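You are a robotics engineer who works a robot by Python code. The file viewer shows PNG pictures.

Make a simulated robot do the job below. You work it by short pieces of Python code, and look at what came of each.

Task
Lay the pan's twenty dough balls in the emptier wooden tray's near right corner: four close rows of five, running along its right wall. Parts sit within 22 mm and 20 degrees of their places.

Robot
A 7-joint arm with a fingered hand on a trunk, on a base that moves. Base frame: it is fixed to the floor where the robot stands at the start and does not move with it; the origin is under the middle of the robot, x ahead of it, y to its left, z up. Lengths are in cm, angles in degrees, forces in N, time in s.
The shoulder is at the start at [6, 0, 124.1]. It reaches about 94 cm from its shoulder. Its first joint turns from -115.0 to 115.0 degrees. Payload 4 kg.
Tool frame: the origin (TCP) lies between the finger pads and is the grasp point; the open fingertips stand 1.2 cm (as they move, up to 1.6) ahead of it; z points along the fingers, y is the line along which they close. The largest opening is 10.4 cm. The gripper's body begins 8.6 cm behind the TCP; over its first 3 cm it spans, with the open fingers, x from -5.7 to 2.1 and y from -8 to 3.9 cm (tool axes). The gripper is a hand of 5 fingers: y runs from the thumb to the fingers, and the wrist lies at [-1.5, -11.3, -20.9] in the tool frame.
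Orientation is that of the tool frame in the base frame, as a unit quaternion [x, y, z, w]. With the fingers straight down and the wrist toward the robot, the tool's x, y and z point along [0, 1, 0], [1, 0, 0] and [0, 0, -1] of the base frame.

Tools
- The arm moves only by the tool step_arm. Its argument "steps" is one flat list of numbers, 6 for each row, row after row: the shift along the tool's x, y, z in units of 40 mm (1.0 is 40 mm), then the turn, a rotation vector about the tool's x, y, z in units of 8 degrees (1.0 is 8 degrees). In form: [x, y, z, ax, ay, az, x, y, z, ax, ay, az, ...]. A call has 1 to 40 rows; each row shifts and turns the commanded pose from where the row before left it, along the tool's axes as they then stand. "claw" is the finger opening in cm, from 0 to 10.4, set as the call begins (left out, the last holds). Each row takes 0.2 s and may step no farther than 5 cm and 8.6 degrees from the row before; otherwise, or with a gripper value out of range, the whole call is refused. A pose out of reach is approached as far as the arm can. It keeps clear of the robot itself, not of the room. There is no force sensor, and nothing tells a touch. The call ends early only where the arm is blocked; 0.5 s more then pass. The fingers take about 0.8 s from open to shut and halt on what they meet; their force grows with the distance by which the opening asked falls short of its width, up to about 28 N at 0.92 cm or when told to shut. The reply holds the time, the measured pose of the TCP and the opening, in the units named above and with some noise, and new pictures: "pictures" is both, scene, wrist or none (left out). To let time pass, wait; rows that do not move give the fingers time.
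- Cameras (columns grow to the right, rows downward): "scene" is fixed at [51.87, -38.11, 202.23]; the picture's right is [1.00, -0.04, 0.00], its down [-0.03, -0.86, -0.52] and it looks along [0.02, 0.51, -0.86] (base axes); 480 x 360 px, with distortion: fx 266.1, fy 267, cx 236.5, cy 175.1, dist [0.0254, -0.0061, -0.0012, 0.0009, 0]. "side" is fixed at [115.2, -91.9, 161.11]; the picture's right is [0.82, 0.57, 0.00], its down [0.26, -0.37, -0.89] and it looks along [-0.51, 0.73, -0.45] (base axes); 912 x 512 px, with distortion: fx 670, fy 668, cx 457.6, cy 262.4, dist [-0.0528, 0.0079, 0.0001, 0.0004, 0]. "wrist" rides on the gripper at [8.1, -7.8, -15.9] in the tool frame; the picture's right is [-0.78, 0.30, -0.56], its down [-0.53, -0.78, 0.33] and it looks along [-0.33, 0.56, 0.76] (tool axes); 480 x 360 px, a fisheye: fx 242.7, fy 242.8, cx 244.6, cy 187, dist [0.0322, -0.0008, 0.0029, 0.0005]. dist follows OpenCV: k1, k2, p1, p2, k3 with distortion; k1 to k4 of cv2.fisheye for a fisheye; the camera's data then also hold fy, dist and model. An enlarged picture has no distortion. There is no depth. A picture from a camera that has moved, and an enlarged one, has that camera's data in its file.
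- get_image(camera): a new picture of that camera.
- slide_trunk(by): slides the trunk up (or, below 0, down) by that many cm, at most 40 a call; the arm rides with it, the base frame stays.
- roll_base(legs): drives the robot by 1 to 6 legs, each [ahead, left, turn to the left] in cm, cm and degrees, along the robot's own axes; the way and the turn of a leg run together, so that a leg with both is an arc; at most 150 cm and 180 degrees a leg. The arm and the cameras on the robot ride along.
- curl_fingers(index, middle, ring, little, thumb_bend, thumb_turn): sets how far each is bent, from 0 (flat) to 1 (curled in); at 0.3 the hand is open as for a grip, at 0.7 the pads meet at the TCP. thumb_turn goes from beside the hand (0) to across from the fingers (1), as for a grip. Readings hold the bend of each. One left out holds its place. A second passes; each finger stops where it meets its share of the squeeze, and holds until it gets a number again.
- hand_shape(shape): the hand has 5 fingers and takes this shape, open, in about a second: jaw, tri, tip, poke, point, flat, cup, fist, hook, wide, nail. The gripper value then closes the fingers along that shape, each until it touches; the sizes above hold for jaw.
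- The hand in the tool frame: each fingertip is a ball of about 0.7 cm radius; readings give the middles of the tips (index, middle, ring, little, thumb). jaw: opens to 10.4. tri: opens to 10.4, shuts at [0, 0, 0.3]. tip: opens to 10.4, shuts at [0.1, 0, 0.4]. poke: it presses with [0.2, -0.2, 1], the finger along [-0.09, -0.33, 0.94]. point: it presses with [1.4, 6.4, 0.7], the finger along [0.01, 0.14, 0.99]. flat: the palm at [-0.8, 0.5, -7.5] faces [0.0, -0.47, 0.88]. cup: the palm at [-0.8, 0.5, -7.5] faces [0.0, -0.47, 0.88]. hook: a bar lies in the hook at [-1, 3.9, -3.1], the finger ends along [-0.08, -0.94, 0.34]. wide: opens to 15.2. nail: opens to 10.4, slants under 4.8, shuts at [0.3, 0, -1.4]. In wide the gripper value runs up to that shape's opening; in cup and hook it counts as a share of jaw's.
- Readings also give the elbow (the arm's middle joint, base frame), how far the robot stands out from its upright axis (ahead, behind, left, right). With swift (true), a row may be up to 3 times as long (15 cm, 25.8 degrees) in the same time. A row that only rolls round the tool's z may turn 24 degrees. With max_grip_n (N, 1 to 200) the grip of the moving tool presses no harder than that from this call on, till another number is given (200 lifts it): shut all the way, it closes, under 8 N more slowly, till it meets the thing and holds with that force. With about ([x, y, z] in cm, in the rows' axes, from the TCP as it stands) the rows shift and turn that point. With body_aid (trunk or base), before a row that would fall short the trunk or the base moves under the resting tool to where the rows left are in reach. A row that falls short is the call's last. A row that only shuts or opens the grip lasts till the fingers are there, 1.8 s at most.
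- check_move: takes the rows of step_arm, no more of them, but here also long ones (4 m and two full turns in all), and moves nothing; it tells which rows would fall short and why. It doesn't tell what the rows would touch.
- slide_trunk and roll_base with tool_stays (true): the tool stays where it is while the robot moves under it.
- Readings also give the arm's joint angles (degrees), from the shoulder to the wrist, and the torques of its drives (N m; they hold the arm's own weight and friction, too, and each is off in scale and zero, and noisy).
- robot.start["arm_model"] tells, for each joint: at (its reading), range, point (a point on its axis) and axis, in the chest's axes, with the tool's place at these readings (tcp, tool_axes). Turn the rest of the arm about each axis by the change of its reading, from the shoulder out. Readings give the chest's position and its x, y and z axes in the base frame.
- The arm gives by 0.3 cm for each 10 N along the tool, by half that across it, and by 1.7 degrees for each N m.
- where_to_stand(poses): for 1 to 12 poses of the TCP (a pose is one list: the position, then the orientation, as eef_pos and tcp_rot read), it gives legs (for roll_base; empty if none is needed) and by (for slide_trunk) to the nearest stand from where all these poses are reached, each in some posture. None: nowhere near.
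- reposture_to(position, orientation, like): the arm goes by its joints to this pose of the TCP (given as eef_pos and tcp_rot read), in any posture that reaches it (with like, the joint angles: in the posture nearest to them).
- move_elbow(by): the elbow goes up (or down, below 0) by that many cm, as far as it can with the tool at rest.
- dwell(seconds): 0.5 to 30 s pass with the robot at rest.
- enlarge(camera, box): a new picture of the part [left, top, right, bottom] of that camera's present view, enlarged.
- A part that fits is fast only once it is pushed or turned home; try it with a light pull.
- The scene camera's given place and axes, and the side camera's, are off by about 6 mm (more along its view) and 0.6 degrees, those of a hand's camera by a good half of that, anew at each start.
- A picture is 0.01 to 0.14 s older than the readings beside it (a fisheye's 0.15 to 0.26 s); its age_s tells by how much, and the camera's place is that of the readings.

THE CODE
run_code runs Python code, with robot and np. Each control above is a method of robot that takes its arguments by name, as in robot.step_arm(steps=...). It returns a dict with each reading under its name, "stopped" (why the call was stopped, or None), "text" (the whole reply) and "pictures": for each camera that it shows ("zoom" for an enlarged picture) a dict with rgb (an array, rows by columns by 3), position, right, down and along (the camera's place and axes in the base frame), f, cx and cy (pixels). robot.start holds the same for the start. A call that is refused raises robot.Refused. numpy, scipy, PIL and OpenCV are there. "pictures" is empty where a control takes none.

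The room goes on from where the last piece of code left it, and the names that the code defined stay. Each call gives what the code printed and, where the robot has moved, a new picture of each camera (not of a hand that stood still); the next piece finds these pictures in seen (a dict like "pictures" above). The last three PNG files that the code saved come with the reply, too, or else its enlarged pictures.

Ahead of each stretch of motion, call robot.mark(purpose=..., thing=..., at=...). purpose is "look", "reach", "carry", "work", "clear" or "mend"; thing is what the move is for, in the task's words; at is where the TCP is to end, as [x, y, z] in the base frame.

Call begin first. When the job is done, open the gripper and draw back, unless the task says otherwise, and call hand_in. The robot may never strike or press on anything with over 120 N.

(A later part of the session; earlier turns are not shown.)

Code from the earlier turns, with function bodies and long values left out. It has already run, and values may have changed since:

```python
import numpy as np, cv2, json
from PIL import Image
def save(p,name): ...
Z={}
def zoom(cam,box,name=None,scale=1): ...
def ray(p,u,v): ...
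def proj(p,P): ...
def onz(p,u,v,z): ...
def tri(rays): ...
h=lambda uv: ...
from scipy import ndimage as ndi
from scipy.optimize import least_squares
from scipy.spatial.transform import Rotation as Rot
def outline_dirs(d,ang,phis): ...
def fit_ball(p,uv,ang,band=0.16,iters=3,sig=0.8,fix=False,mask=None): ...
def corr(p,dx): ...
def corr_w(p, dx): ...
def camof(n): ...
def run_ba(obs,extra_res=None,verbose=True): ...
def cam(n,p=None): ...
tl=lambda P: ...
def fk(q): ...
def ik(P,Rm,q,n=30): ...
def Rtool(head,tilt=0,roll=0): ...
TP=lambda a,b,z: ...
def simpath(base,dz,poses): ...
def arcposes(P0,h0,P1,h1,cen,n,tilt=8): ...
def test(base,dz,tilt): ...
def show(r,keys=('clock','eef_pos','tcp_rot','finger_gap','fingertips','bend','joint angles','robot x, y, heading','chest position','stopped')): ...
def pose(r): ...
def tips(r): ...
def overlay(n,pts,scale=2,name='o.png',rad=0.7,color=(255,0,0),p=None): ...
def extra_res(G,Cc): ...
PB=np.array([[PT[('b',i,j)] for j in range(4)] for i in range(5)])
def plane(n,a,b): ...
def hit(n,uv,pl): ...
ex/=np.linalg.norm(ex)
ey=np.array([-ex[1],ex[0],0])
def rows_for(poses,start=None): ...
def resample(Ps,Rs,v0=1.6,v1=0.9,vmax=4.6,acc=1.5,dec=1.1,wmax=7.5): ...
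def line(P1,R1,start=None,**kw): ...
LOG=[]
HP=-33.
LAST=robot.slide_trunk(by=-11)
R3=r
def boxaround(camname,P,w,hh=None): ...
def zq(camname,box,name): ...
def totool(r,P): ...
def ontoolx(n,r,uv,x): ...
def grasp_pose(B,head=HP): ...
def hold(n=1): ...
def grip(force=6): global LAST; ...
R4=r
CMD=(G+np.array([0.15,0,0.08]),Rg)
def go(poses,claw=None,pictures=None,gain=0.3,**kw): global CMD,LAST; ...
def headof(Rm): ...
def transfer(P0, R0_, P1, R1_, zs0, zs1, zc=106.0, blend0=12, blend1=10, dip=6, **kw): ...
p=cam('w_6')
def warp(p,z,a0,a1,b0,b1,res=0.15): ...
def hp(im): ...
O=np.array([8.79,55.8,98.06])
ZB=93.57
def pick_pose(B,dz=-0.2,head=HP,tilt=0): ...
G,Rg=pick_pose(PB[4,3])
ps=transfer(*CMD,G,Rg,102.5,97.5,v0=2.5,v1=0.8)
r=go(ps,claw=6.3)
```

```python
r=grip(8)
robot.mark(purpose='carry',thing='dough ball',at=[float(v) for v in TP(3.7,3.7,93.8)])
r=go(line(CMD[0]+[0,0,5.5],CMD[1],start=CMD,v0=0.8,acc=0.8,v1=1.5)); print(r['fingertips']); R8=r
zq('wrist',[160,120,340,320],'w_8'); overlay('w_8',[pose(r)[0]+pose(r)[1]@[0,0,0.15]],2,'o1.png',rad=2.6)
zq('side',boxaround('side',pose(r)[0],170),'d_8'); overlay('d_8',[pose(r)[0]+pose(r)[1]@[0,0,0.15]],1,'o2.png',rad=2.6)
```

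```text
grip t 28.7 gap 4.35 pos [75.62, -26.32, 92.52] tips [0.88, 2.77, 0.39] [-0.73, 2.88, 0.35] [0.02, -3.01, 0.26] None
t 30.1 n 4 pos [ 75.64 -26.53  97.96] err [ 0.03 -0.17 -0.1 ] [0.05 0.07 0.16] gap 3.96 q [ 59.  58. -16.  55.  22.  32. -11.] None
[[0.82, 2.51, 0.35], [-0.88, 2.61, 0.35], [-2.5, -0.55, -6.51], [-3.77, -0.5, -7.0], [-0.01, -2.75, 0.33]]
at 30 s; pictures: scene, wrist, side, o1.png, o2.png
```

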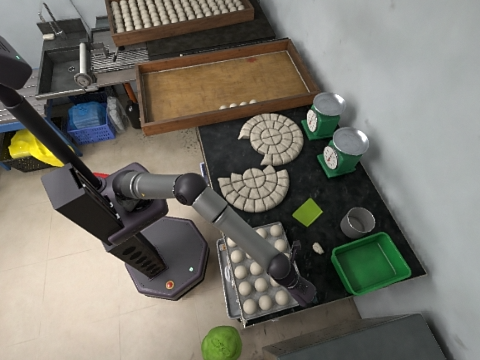

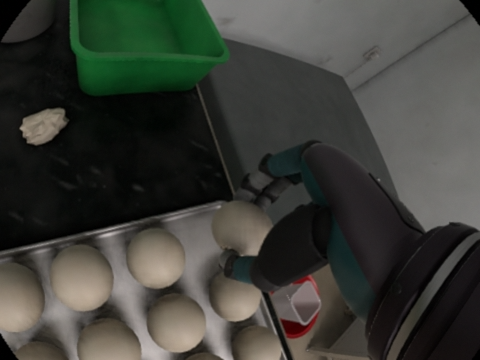

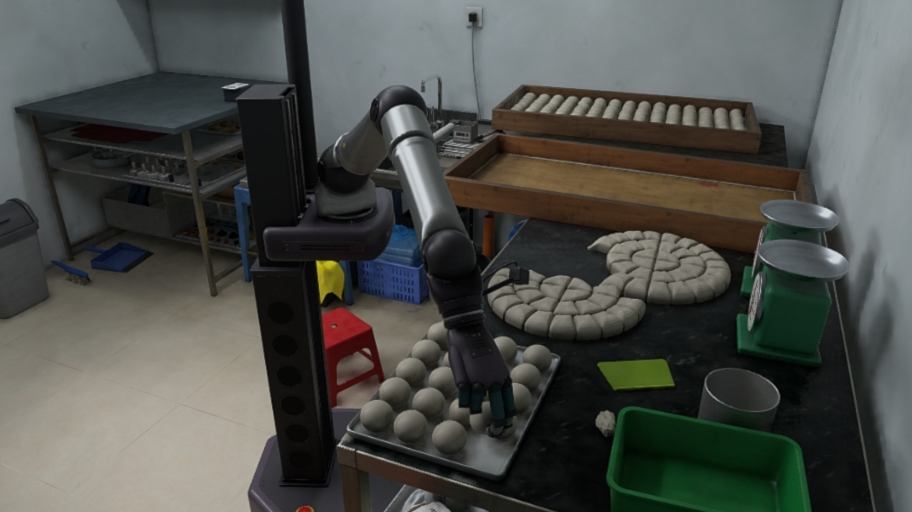

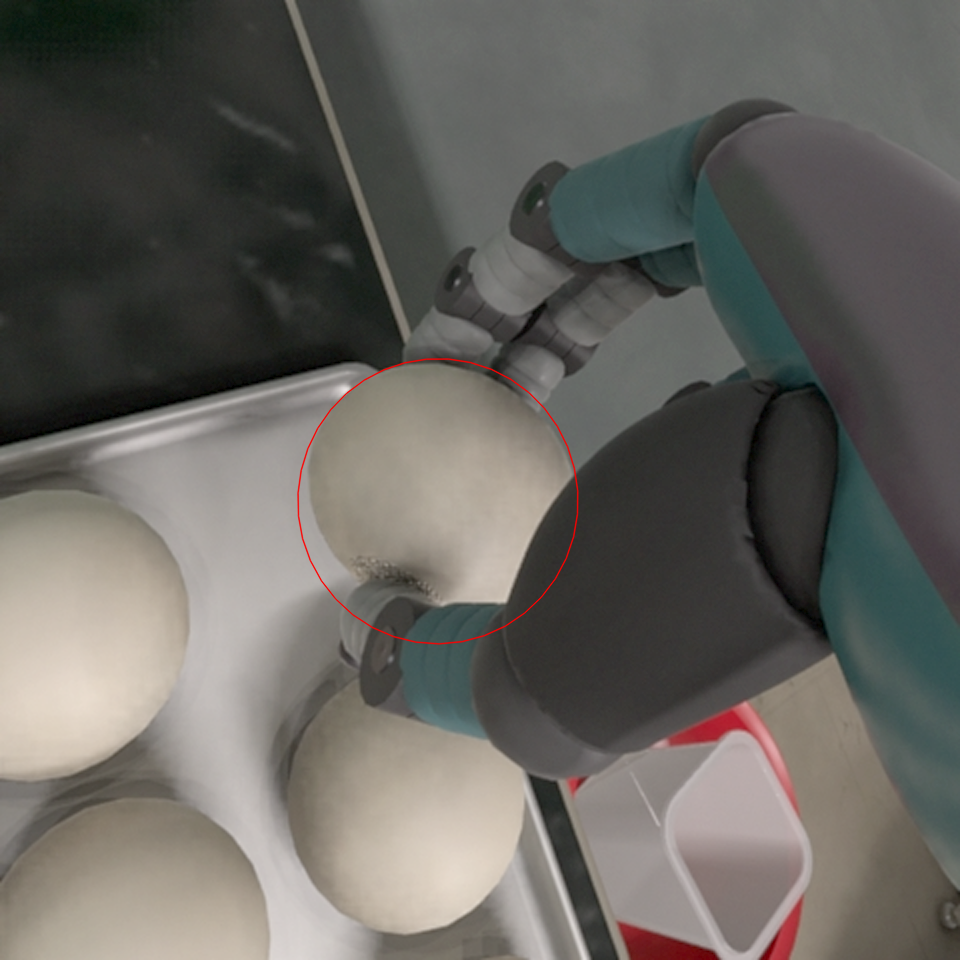

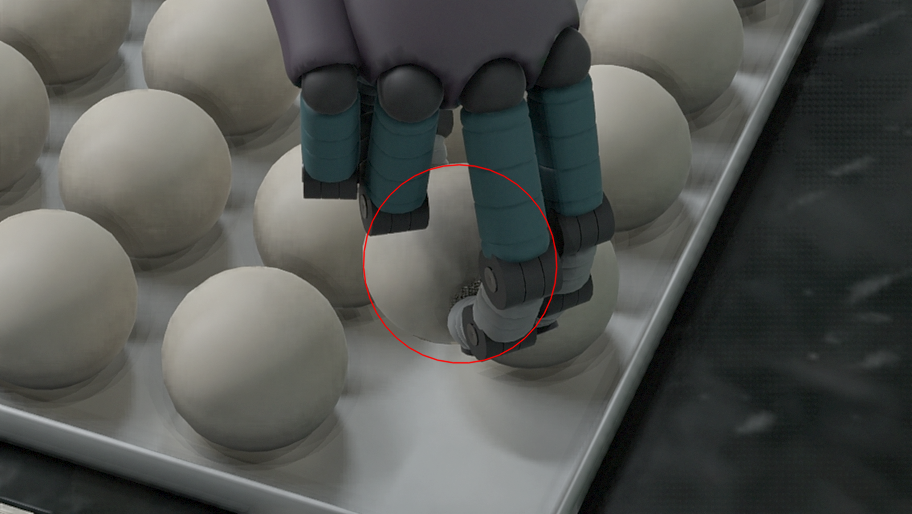

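```python
zq('wrist',[205,215,265,275],'w_9'); overlay('w_9',[],2,'o1.png')
zq('side',boxaround('side',pose(LAST)[0]+[0,0,-0.5],90),'d_9'); overlay('d_9',[],1,'o2.png')
zq('scene',boxaround('scene',pose(LAST)[0],50),'s_9'); overlay('s_9',[],2,'o3.png')
```

```text
at 30 s; pictures: o1.png, o2.png, o3.png
```

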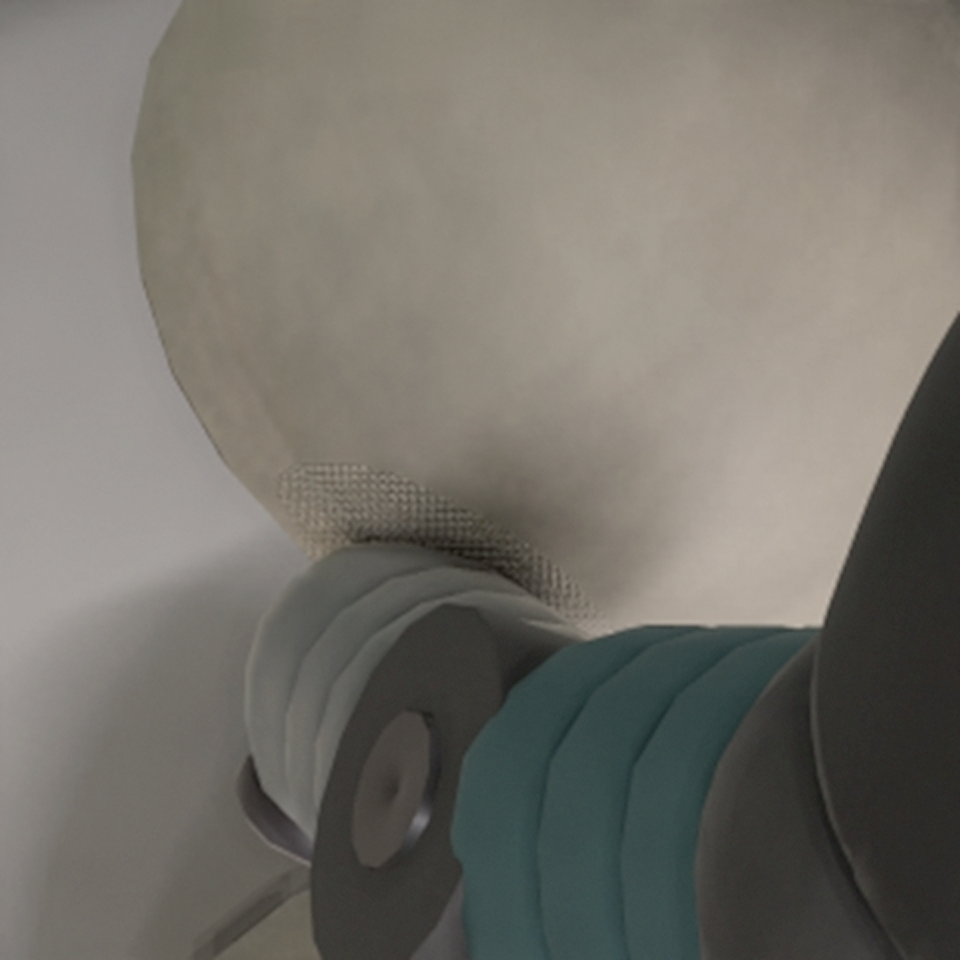

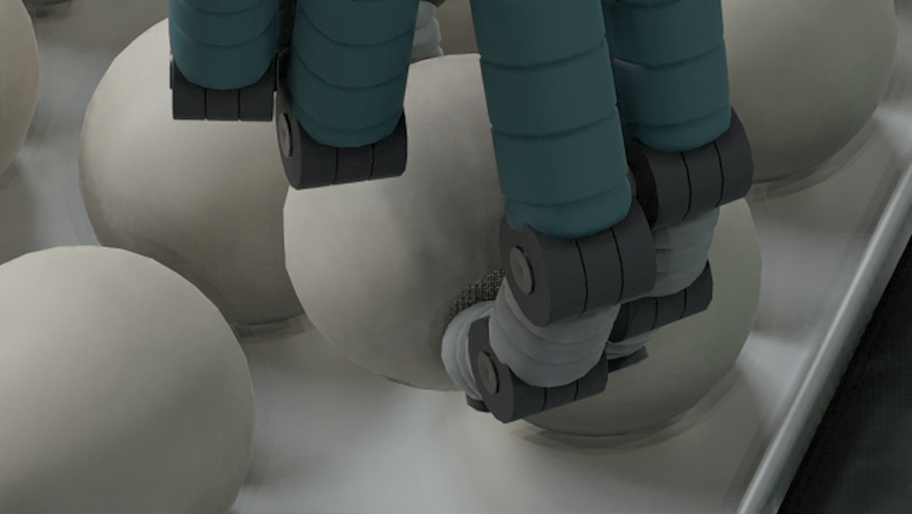

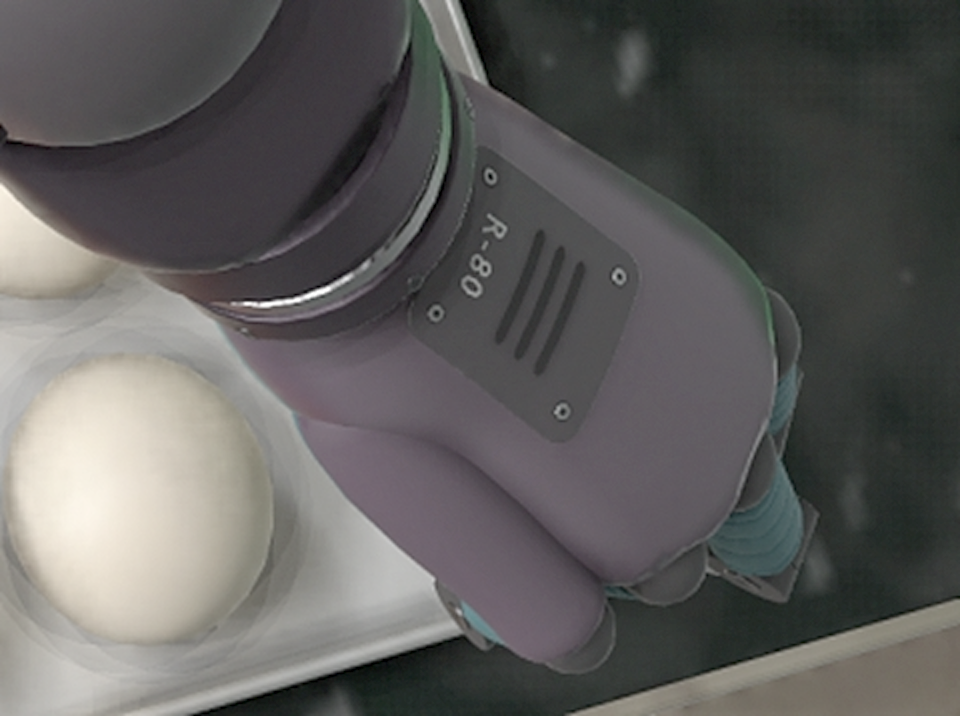

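```python
BH=np.array([0,-0.03,0.15])
def place_pose(a,b,head=45,tilt=5,dz=0.1,bh=None):
    Rm=Rtool(12+head,tilt); return TP(a,b,ZB+dz)-Rm@(BH if bh is None else bh),Rm
Tg,Rt=place_pose(3.85,3.85)
robot.mark(purpose='carry',thing='dough ball',at=[float(v) for v in Tg])
ps=transfer(*CMD,Tg,Rt,98.5,101.5,zc=105,v0=2.0,v1=0.7,dec=0.9)
r=go(ps); print(r['fingertips']); R10=r
zq('wrist',[150,120,340,330],'w_10'); overlay('w_10',[TP(3.85,3.85,ZB)],2,'o1.png',rad=2.6)
```

```text
t 38.3 n 34 pos [11.89 60.61 93.56] err [ 0.11  0.21 -0.26] [-0.02 -0.4  -0.12] gap 3.66 q [-83.  35. -25. 109. -28.  16.  67.] None
[[0.74, 2.5, 0.35], [-0.81, 2.53, 0.28], [-2.62, -0.54, -6.62], [-3.77, -0.5, -7.0], [0.07, -2.64, 0.33]]
at 38 s; pictures: scene, wrist, side, o1.png
```

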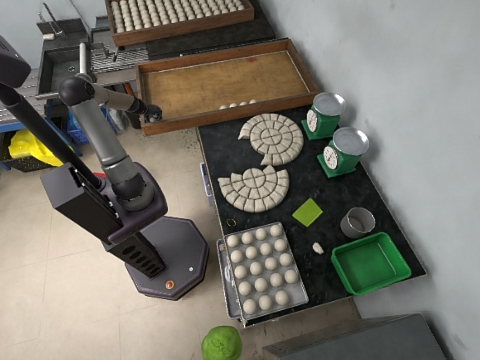

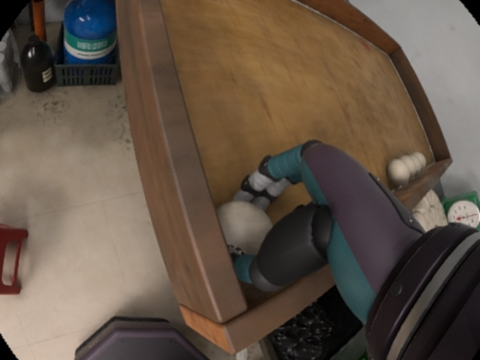

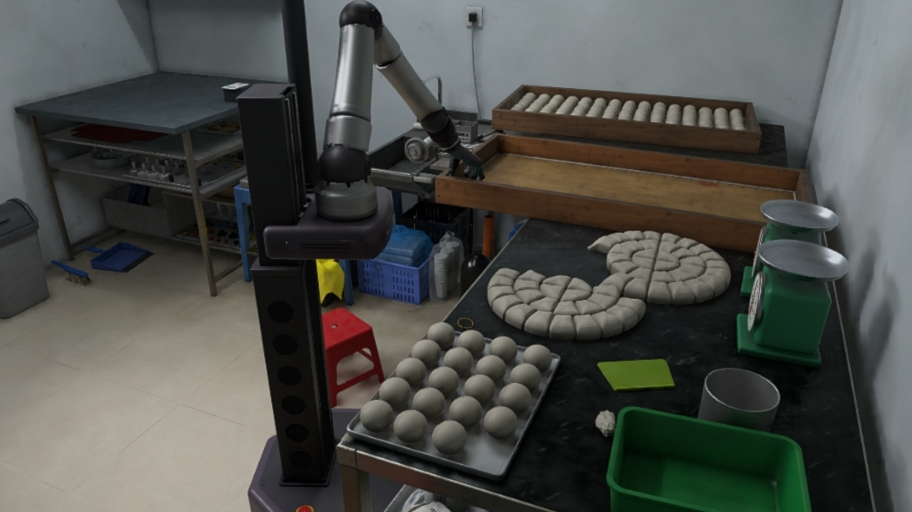

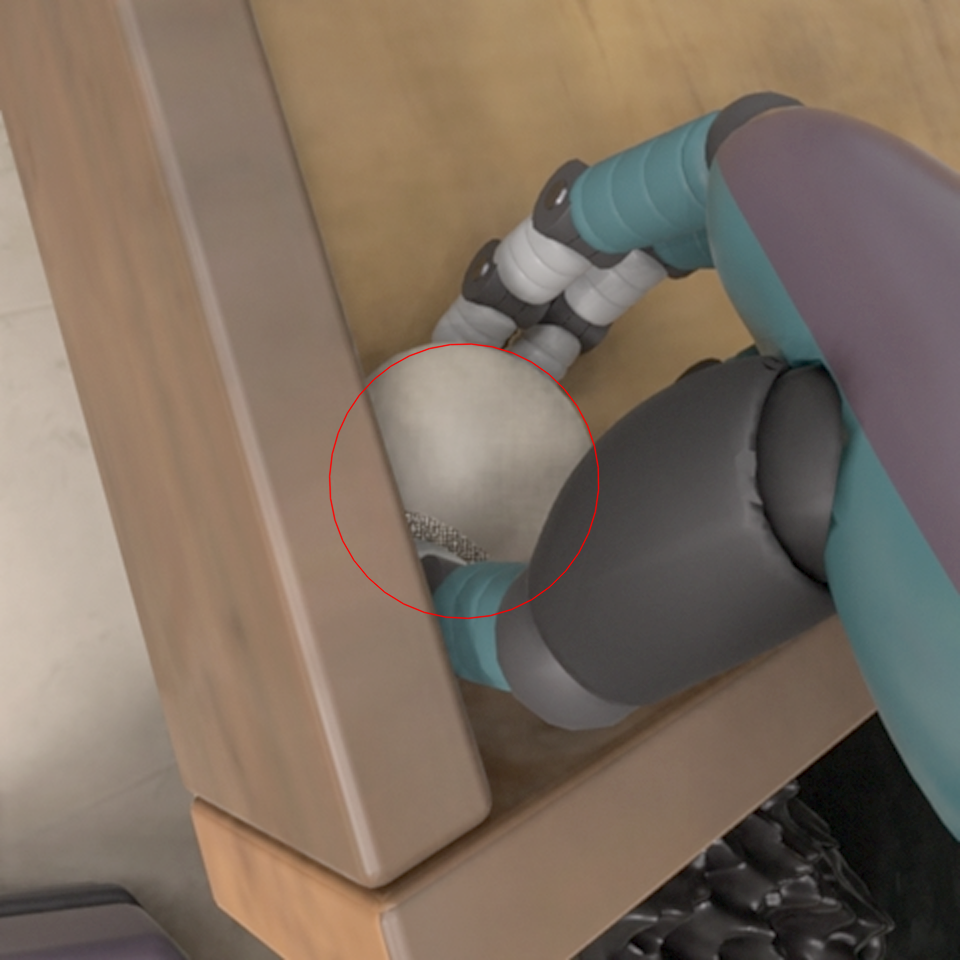

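```python
BIAS_T=np.array([0.08,0.15,-0.25])
def go(poses,claw=None,pictures=None,gain=0.3,bias=np.zeros(3),**kw):
    global LAST,CMD
    a=dict(steps=rows_for(poses,CMD),**kw)
    if claw is not None: a['claw']=claw
    if pictures: a['pictures']=pictures
    r=robot.step_arm(**a); LAST=r; LOG.append(r)
    P,Rm=pose(r); e=P-poses[-1][0]-bias; rv=Rot.from_matrix(Rm@poses[-1][1].T).as_rotvec()
    print('t',r['clock'],'n',len(poses),'pos',P,'err',e,np.degrees(rv),'gap',r['finger_gap'],'q',np.round(r['joint angles']),r['stopped'])
    if r['stopped'] or np.linalg.norm(e)>0.8:
        CMD=(P,Rm); print(r['text']); raise RuntimeError('move off')
    CMD=(poses[-1][0]+gain*e,Rot.from_rotvec(gain*rv).as_matrix()@poses[-1][1])
    return r
CMD=(Tg,CMD[1])
ORDER=[(i,j) for j in (3,2,1,0) for i in (4,3,2,1,0)]
def release_and_reach(b,dz=-0.2):
    G,Rg=pick_pose(PB[b],dz)
    robot.mark(purpose='clear',thing='dough ball',at=[float(v) for v in CMD[0]])
    global LAST
    LAST=robot.step_arm(steps=[0]*6,claw=6.0); print('open',LAST['clock'],LAST['finger_gap'],LAST['fingertips'][4],LAST['eef_pos'])
    robot.mark(purpose='reach',thing='next dough ball in the pan',at=[float(v) for v in G])
    P0=CMD[0]+CMD[1][:,1]*0.15
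    ps=transfer(P0,CMD[1],G,Rg,99.5,97.5,zc=104,v0=1.3,v1=0.8)
    return go(ps,claw=6.4)
r=release_and_reach(ORDER[1])
def trayview(name='o1.png',n=0):
    zq('scene',[135,80,215,140],'s_t'); overlay('s_t',[TP(GA[k%5],GB[k//5],ZB) for k in range(n)],2,name,rad=2.6)
GA=[3.8,9.45,15.15,20.85,26.55]; GB=[3.7,9.35,15.05,20.75]
zq('scene',[135,105,175,135],'s_t'); overlay('s_t',[TP(3.85,3.85,ZB)],2,'o1.png',rad=2.6)
zq('wrist',[160,120,340,320],'w_7'); overlay('w_7',[PB[ORDER[1]]],2,'o2.png',rad=2.6)
```

```text
open 39.9 5.89 [0.06, -3.78, 0.31] [11.87, 60.63, 93.55]
t 46.9 n 32 pos [ 74.63 -20.45  92.4 ] err [ 0.34  0.03 -0.16] [-0.19 -0.37  0.13] gap 6.17 q [ 55.  56. -13.  69.  17.  19.  -6.] None
at 47 s; pictures: scene, wrist, side, o1.png, o2.png
```

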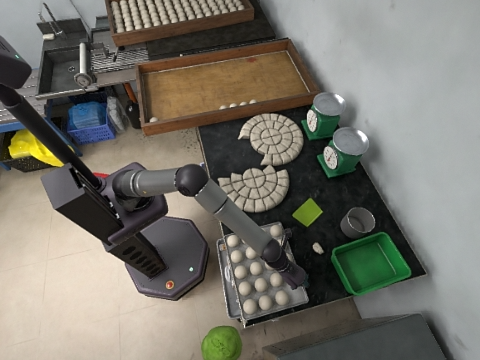

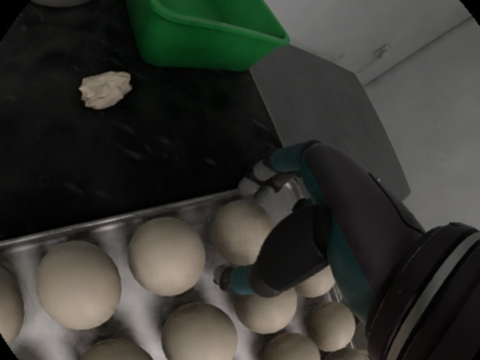

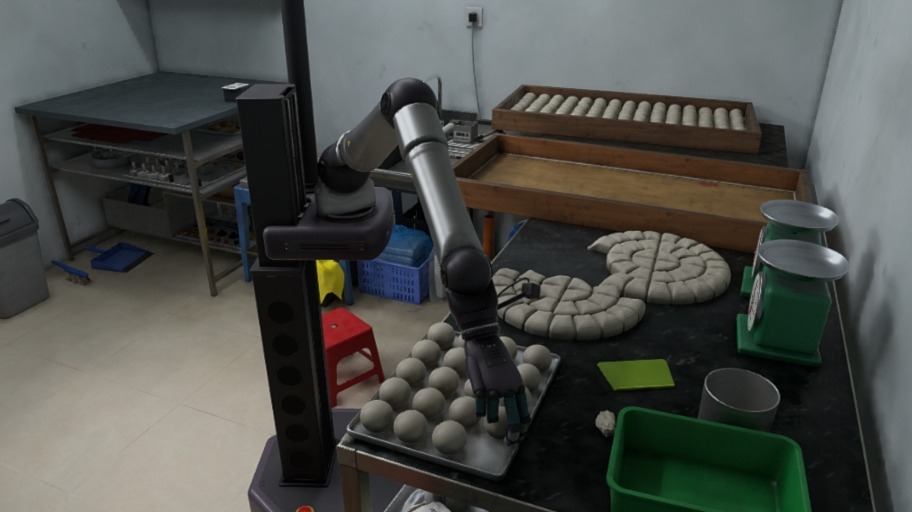

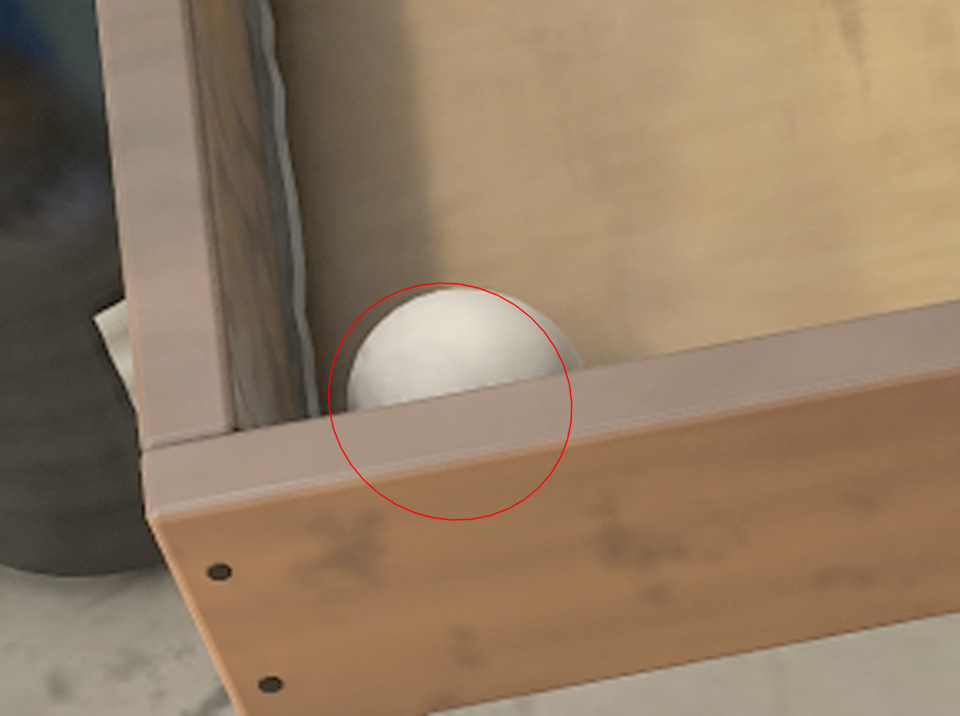

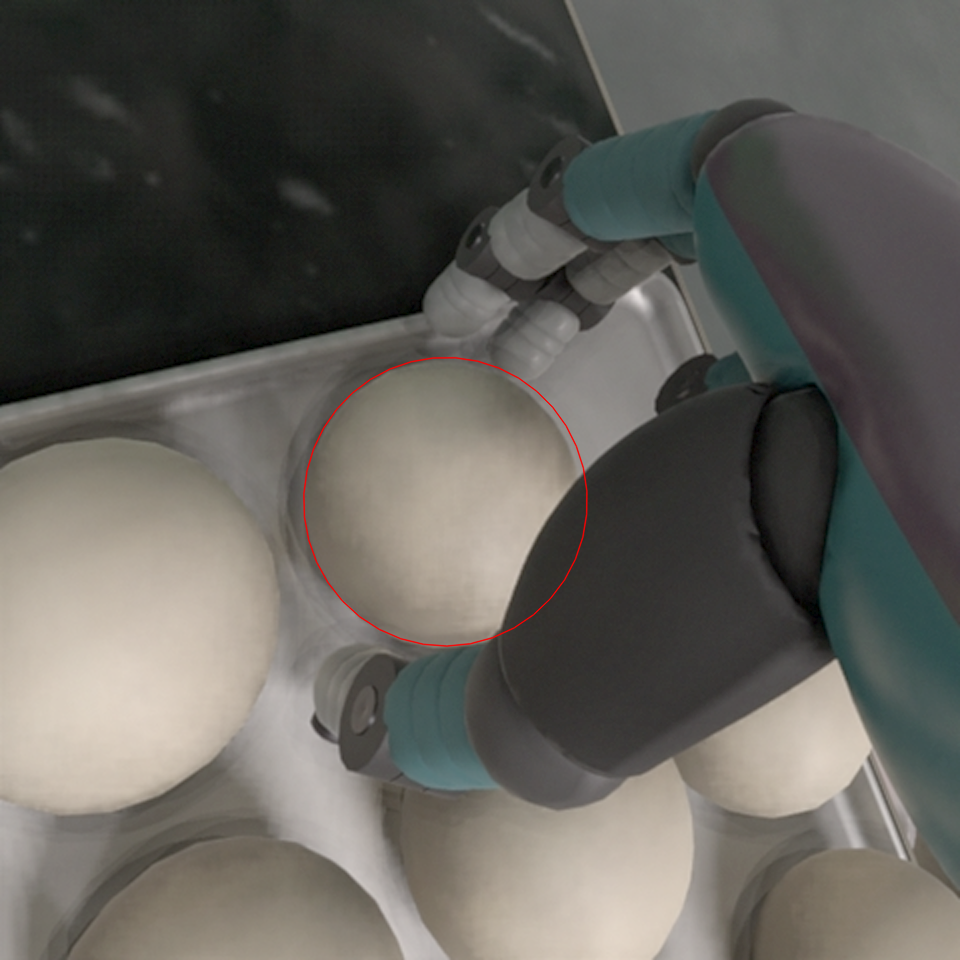

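```python
def tl(P): return np.array([(P-O)@ex,(P-O)@ey,P[2]])
def wallmask(p):
    a,b=proj(p,[TP(0,0,98.1),TP(40,0,98.1)])
    return lambda q:(q[:,1]<a[1]+(q[:,0]-a[0])*(b[1]-a[1])/(b[0]-a[0])-3).astype(float)
p=cam('s_t'); P=TP(4.1,3.8,ZB); c,ang,E,e=fit_ball(p,proj(p,P)[0],2.6/np.linalg.norm(P-p['position']),fix=True,mask=wallmask(p)); print('ball 1',tl(onz(p,*c,ZB)))
def grip(claw=3.9):
    global LAST
    r=robot.step_arm(steps=[0]*6,claw=claw); LAST=r; LOG.append(r)
    print('grip t',r['clock'],'gap',r['finger_gap'],'pos',r['eef_pos'],'tips',r['fingertips'][0],r['fingertips'][1],r['fingertips'][4],r['stopped']); return r
def carry(a,b,head=45,tilt=4,B=None):
    bh=BH.copy()
    if B is not None:
        m=totool(LAST,B); bh[2]=0.5*(m[2]+0.15)
    Tg,Rt=place_pose(a,b,head,tilt,dz=0.05,bh=bh)
    robot.mark(purpose='carry',thing='dough ball',at=[float(v) for v in Tg])
    ps=transfer(*CMD,Tg-BIAS_T,Rt,97.5,100.5,zc=105,v0=0.9,acc=1.2,v1=0.7,dec=0.9)
    return go(ps,bias=BIAS_T)
r=grip()
if 3.5<r['finger_gap']<4.9:
    r=carry(9.65,3.65,head=40,B=PB[ORDER[1]]); print(r['fingertips'])
    zq('wrist',[130,120,340,340],'w_10'); overlay('w_10',[TP(4.15,3.8,ZB),TP(9.65,3.65,ZB)],2,'o1.png',rad=2.6)
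```

```text
ball 1 [ 4.28  3.57 93.57]
grip t 48.4 gap 4.26 pos [74.64, -20.61, 92.52] tips [0.8, 2.76, 0.32] [-0.94, 2.91, 0.28] [-0.04, -2.72, 0.17] None
t 55.5 n 33 pos [17.7  61.75 93.99] err [0.2  0.35 0.24] [ 0.2   0.24 -0.22] gap 3.85 q [-74.  35. -23. 108. -30.  16.  68.] None
[[0.9, 2.69, 0.4], [-0.9, 2.82, 0.43], [-2.5, -0.76, -5.66], [-3.54, -0.82, -6.27], [0.05, -2.68, 0.31]]
at 55 s; pictures: scene, wrist, side, o1.png
```

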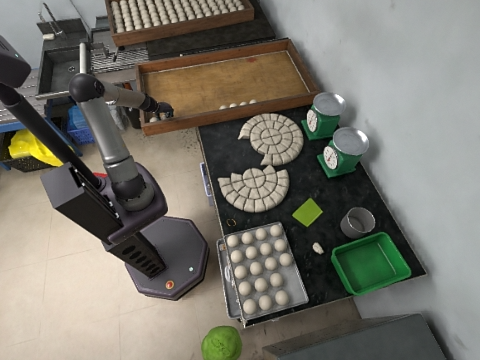

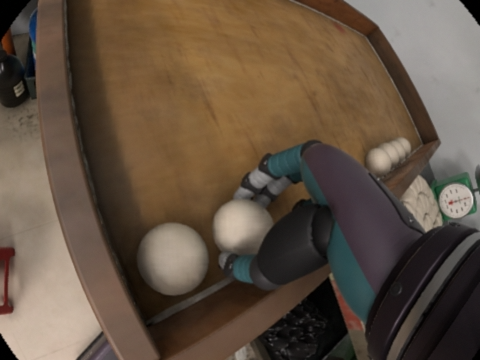

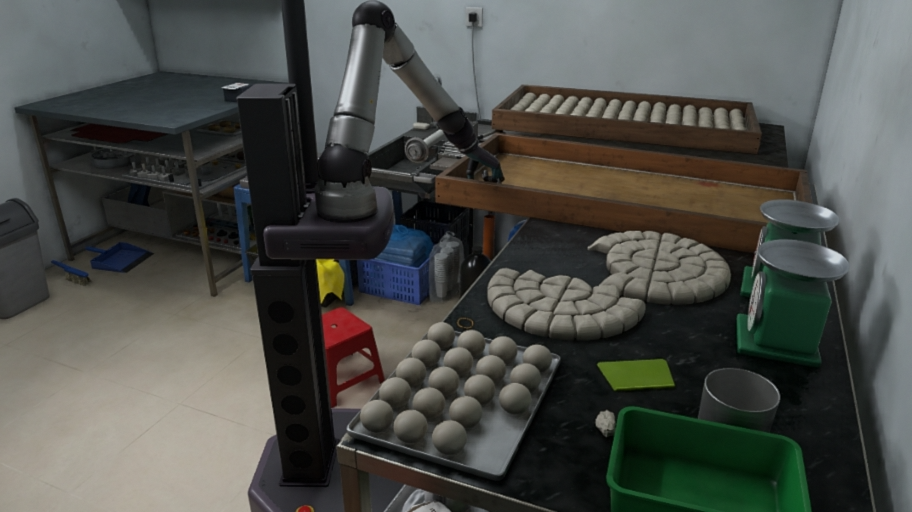

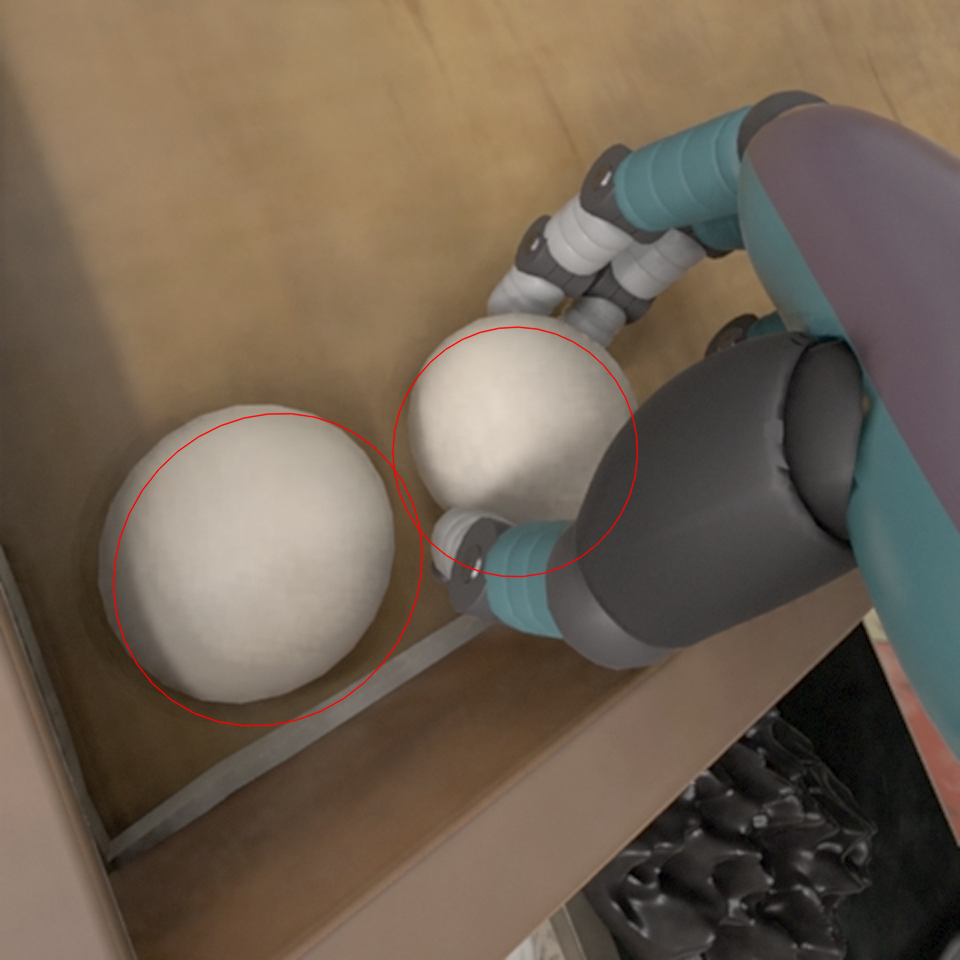

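```python
pw=cam('w_10'); P=TP(3.95,4.1,ZB)
cw,angw,E,e=fit_ball(pw,h((247,553)),2.5/np.linalg.norm(P-pw['position']),band=0.12)
o,d=ray(pw,*cw); print('by size',tl(o+d*2.6/np.sin(angw)),e)
ps_=cam('s_t'); cs,angs,E,e=fit_ball(ps_,c,2.6/np.linalg.norm(P-ps_['position']),fix=True,mask=wallmask(ps_),band=0.08)
Pt,e=tri([ray(pw,*cw),ray(ps_,*cs)]); print('tri',tl(Pt),e,'R',np.sin(angw)*np.linalg.norm(Pt-pw['position']))
# floor corner and floor line
print('floor corner',[tl(onz(pw,*h((112,868)),z)) for z in (90.8,91.1,91.45)])
print('floor line',[tl(onz(pw,*h((480,632)),z)) for z in (90.8,91.1,91.45)])
print('top edge',[tl(onz(pw,*h(uv),98.06)) for uv in ((300,950),(650,672),(130,950),(2,600))])
def warp2(n,z): return hp(warp(cam(n),z,6,22,9,22,0.1))
zq('wrist',[70,30,330,260],'w_11')
for z in (90.6,91.0,91.4,91.8):
    a=warp2('w_11',z); b=warp2('s_near',z); b2=warp2('w_5',z)
    for bb in (b,b2):
        m=cv2.matchTemplate(a,bb[14:-14,14:-14].copy(),cv2.TM_CCOEFF_NORMED); k=np.unravel_index(m.argmax(),m.shape)
        print(z,round(float(m.max()),2),(np.array(k[::-1])-14)*0.1,end=' | ')
    print()
```

```text
by size [ 4.13  4.12 92.67] 0.002195952622808463
tri [ 4.12  4.16 92.93] [0.06, 0.06] R 2.562588410292919
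floor corner [array([ 0.47, -0.03, 90.8 ]), array([ 0.46,  0.06, 91.1 ]), array([ 0.44,  0.16, 91.45])]
floor line [array([ 8.6 , -0.08, 90.8 ]), array([ 8.46,  0.01, 91.1 ]), array([ 8.3 ,  0.12, 91.45])]
top edge [array([ 1.6 ,  0.15, 98.06]), array([ 7.66,  0.13, 98.06]), array([ 0.05,  1.31, 98.06]), array([ 0.04,  5.3 , 98.06])]
90.6 0.75 [ 0.1 -0.6] | 90.6 0.89 [-0.5 -0.1] | 
91.0 0.85 [-0.2 -0.4] | 91.0 0.88 [-0.5 -0.2] | 
91.4 0.84 [-0.5 -0.3] | 91.4 0.86 [-0.5 -0.3] | 
91.8 0.78 [-0.8 -0.1] | 91.8 0.85 [-0.5 -0.3] |
at 55 s; pictures: 070_zoom.png
```

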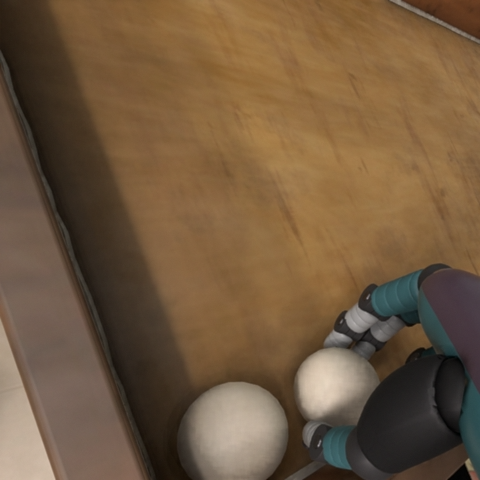

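```python
ZB=93.1
r=go(line(CMD[0]+np.array([0,0,-0.65])-0.2*ex,CMD[1],start=CMD),bias=BIAS_T+np.array([0.1,0.2,0.15]))
BIAS_T=np.array([0.15,0.28,-0.12])
r=release_and_reach(ORDER[2])
def survey(n,name='o1.png',box=(135,80,215,140),guess=None):
    zq('scene',list(box),'s_t'); p=cam('s_t'); out=[]
    for k in range(n):
        P=TP(*(PLACED[k] if k in PLACED else (GA[k%5],GB[k//5])),ZB)
        c,ang,E,e=fit_ball(p,proj(p,P)[0],2.58/np.linalg.norm(P-p['position']),fix=True,mask=wallmask(p),band=0.2)
        PLACED[k]=tl(onz(p,*c,ZB))[:2]; out.append(PLACED[k])
    print('placed',np.round(out,1).tolist())
    overlay('s_t',[TP(*q,ZB) for q in out],2,name,rad=2.6)
PLACED={}; GA=[3.9,9.6,15.3,21.0,26.7]; GB=[3.75,9.45,15.15,20.85]
survey(2)
zq('wrist',[160,120,340,320],'w_7'); overlay('w_7',[PB[ORDER[2]]],1,'o2.png',rad=2.6)
```

```text
t 56.1 n 1 pos [17.55 61.65 93.26] err [ 0.09 -0.02 -0.06] [ 0.07 -0.05 -0.15] gap 3.84 q [-75.  36. -24. 108. -31.  15.  69.] None
open 57.3 6.21 [0.04, -3.87, 0.3] [17.56, 61.64, 93.23]
t 63.6 n 30 pos [ 73.37 -13.97  92.55] err [ 0.27  0.06 -0.02] [ 0.16 -0.3  -0.03] gap 6.49 q [ 47.  51. -14.  79.  12.  14.   4.] None
placed [[4.2, 4.1], [9.9, 3.9]]
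at 64 s; pictures: scene, wrist, side, o1.png, o2.png
```

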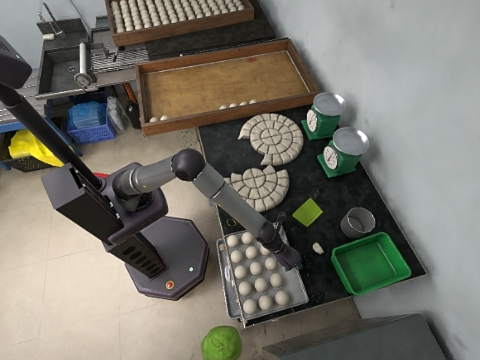

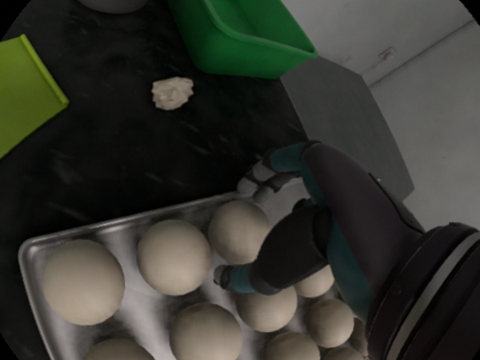

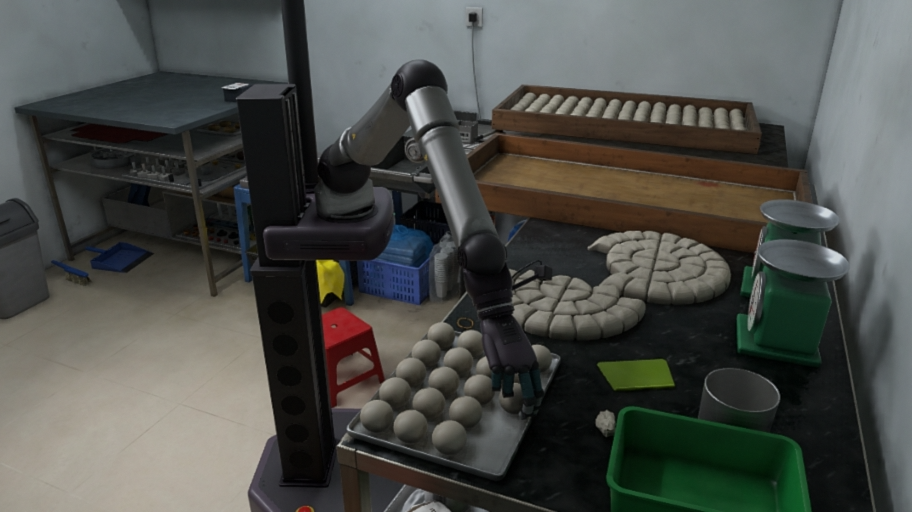

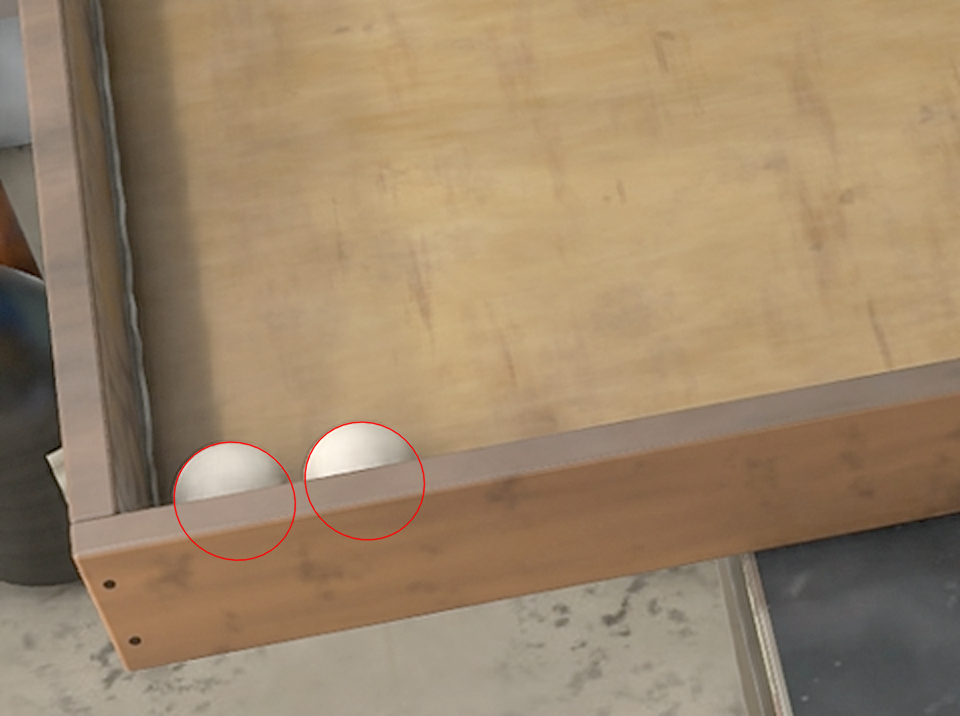

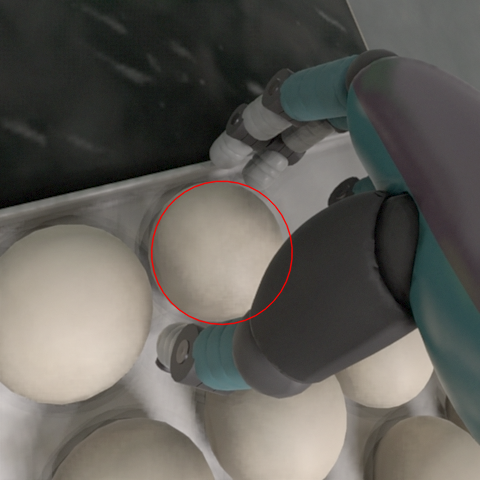

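```python
def ikw(P,Rm,q,cz,q3=-14):
    Rb=Rot.from_euler('z',34.2,degrees=True).as_matrix(); tb=np.array([8.06,8.08,cz])
    def f(x):
        p,r,_,_=fk(x); return np.concatenate([(Rb@p+tb-P)/10,Rot.from_matrix(Rb@r@Rm.T).as_rotvec()*3,[(x[2]-q3)*0.002]])
    return least_squares(f,q).x
qn=np.array(LAST['joint angles'])
for cz in (113.2,105):
    print('chest',cz)
    for b in [(1,3),(0,3),(4,2),(2,2),(0,2),(4,1),(2,1),(0,1),(4,0),(2,0),(0,0)]:
        G,Rg=pick_pose(PB[b]); print(b,ikw(G,Rg,qn,cz).round(),ikw(G+[0,0,11],Rg,qn,cz).round())
    for t in ((3.9,9.5),(3.9,20.9),(26.7,3.7),(26.7,20.9)):
        G,Rg=place_pose(*t,45,3); print(t,ikw(G,Rg,np.array(R10['joint angles']),cz,-22).round(),ikw(G+[0,0,11],Rg,np.array(R10['joint angles']),cz,-22).round())
```

```text
chest 113.2
(1, 3) [ 41.  47. -14.  87.  -7.  11.  26.] [ 41.  36. -14.  84.  -5.  25.  21.]
(0, 3) [ 34.  44. -14.  93. -30.  11.  53.] [ 34.  32. -14.  90. -16.  25.  36.]
(4, 2) [ 63.  56. -14.  69.  33.  21. -27.] [ 63.  47. -14.  66.  21.  33. -17.]
(2, 2) [ 51.  45. -14.  91.  27.   9. -16.] [ 51.  34. -14.  88.   9.  22.   0.]
(0, 2) [ 36.  37. -14. 106. -62.   5.  83.] [ 36.  24. -14. 103. -19.  19.  36.]
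(4, 1) [ 67.  51. -14.  80.  48.  19. -47.] [ 67.  41. -14.  77.  29.  29. -29.]
(2, 1) [ 55.  40. -14. 101.  70.   7. -64.] [ 55.  27. -14.  98.  17.  19. -13.]
(0, 1) [ 40.  32. -14. 117.  42.  -5. -25.] [ 40.  17. -14. 114. -20.  15.  33.]
(4, 0) [ 72.  46. -14.  88.  63.  19. -67.] [ 72.  35. -14.  85.  36.  28. -41.]
(2, 0) [ 61.  35. -14. 110. -76. -10.  77.] [ 61.  21. -14. 107.  28.  17. -29.]
(0, 0) [ 45.  27. -14. 127.   6.  -9.   5.] [ 44.   9. -14. 123. -19.  12.  27.]
(3.9, 9.5) [-81.  41. -22.  99. -27.  19.  68.] [-81.  29. -22.  95. -21.  33.  56.]
(3.9, 20.9) [-77.  55. -22.  71. -11.  32.  54.] [-77.  46. -22.  67.  -9.  44.  48.]
(26.7, 3.7) [-51.  43. -22.  95.  28.  13. -10.] [-51.  31. -22.  91.  10.  26.   5.]
(26.7, 20.9) [-53.  63. -22.  54.  10.  33.  19.] [-53.  55. -22.  49.   8.  45.  18.]
chest 105
(1, 3) [ 41.  38. -14.  86.  -5.  21.  21.] [ 42.  30. -14.  79.  -4.  36.  18.]
(0, 3) [ 34.  35. -14.  92. -18.  21.  38.] [ 34.  26. -14.  84. -12.  36.  30.]
(4, 2) [ 63.  49. -14.  67.  24.  29. -19.] [ 63.  43. -14.  59.  17.  43. -12.]
(2, 2) [ 51.  36. -14.  90.  11.  19.  -2.] [ 51.  28. -14.  82.   5.  34.   3.]
(0, 2) [ 36.  27. -14. 105. -23.  15.  41.] [ 36.  17. -14.  97. -14.  32.  29.]
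(4, 1) [ 67.  43. -14.  78.  32.  26. -32.] [ 67.  35. -14.  71.  21.  40. -21.]
(2, 1) [ 55.  30. -14. 100.  23.  15. -18.] [ 55.  21. -14.  92.   9.  31.  -6.]
(0, 1) [ 40.  20. -14. 115. -26.  11.  39.] [ 39.   9. -14. 107. -14.  29.  25.]
(4, 0) [ 72.  38. -14.  87.  41.  25. -46.] [ 72.  30. -14.  79.  26.  38. -30.]
(2, 0) [ 61.  24. -14. 109.  39.  13. -40.] [ 60.  14. -14. 101.  14.  29. -15.]
(0, 0) [ 44.  13. -14. 125. -27.   7.  36.] [ 43.  -0. -14. 117. -13.  28.  20.]
(3.9, 9.5) [-81.  31. -22.  97. -22.  30.  58.] [-81.  22. -22.  89. -18.  45.  49.]
(3.9, 20.9) [-77.  48. -22.  69. -10.  40.  49.] [-76.  41. -22.  60.  -8.  54.  43.]
(26.7, 3.7) [-51.  34. -22.  93.  12.  22.   3.] [-51.  25. -22.  85.   5.  38.   8.]
(26.7, 20.9) [-53.  57. -22.  51.   9.  42.  18.] [-51.  53. -22.  40.   8.  57.  17.]
at 64 s; pictures: none, as the robot has not moved
```

```python
GA=[3.9,9.65,15.4,21.0,26.65]
r=grip()
assert 3.5<r['finger_gap']<4.9
r=carry(15.4,3.65,head=40,B=PB[ORDER[2]])
assert r['finger_gap']>3.3
robot.mark(purpose='clear',thing='dough ball',at=[float(v) for v in CMD[0]])
LAST=robot.step_arm(steps=[0]*6,claw=6.0)
G,Rg=pick_pose(PB[ORDER[3]])
robot.mark(purpose='reach',thing='next dough ball in the pan',at=[float(v) for v in G])
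H=np.array([G[0]-0.15,G[1],106.5])
r=go(transfer(CMD[0]+CMD[1][:,1]*0.15,CMD[1],H,Rg,99.5,106.5,zc=106.5,v0=1.3,v1=1.6,dec=1.5),claw=6.4)
z0=pose(r)[0][2]
LAST=robot.slide_trunk(by=-10); show(LAST,('eef_pos','chest position','stopped'))
CMD=(CMD[0]+[0,0,-10],CMD[1]); print(CMD[0],pose(LAST)[0])
r=go(line(G-[0.15,0,0],Rg,start=CMD,v0=1.5,v1=0.8),bias=np.array([0.15,0,0]))
survey(3)
zq('wrist',[160,120,340,320],'w_7'); overlay('w_7',[PB[ORDER[3]]],1,'o2.png',rad=2.6)
```

```text
grip t 65.1 gap 4.1 pos [73.22, -13.94, 92.35] tips [0.93, 2.61, 0.26] [-0.89, 2.66, 0.43] [-0.02, -2.93, 0.29] None
t 71.7 n 30 pos [23.06 62.44 93.19] err [-0.06 -0.15  0.  ] [-0.17 -0.12 -0.31] gap 3.79 q [-64.  36. -19. 105. -28.  13.  60.] None
t 79.0 n 25 pos [ 71.63  -7.91 106.19] err [ 0.09  0.24 -0.31] [0.26 0.01 0.13] gap 6.53 q [ 34.  35. -24.  83.   8.  29.  11.] None
eef_pos [71.61, -7.89, 96.28]
chest position [8.04, 8.08, 103.34]
stopped None
[71.57 -8.07 96.41] [71.61 -7.89 96.28]
t 81.8 n 3 pos [71.76 -8.09 92.48] err [ 0.07  0.06 -0.09] [ 0.22 -0.4   0.13] gap 6.53 q [ 35.  38. -24.  86.  10.  23.  10.] None
placed [[4.2, 4.1], [10.0, 3.9], [15.4, 3.4]]
at 82 s; pictures: scene, wrist, side, o1.png, o2.png
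```

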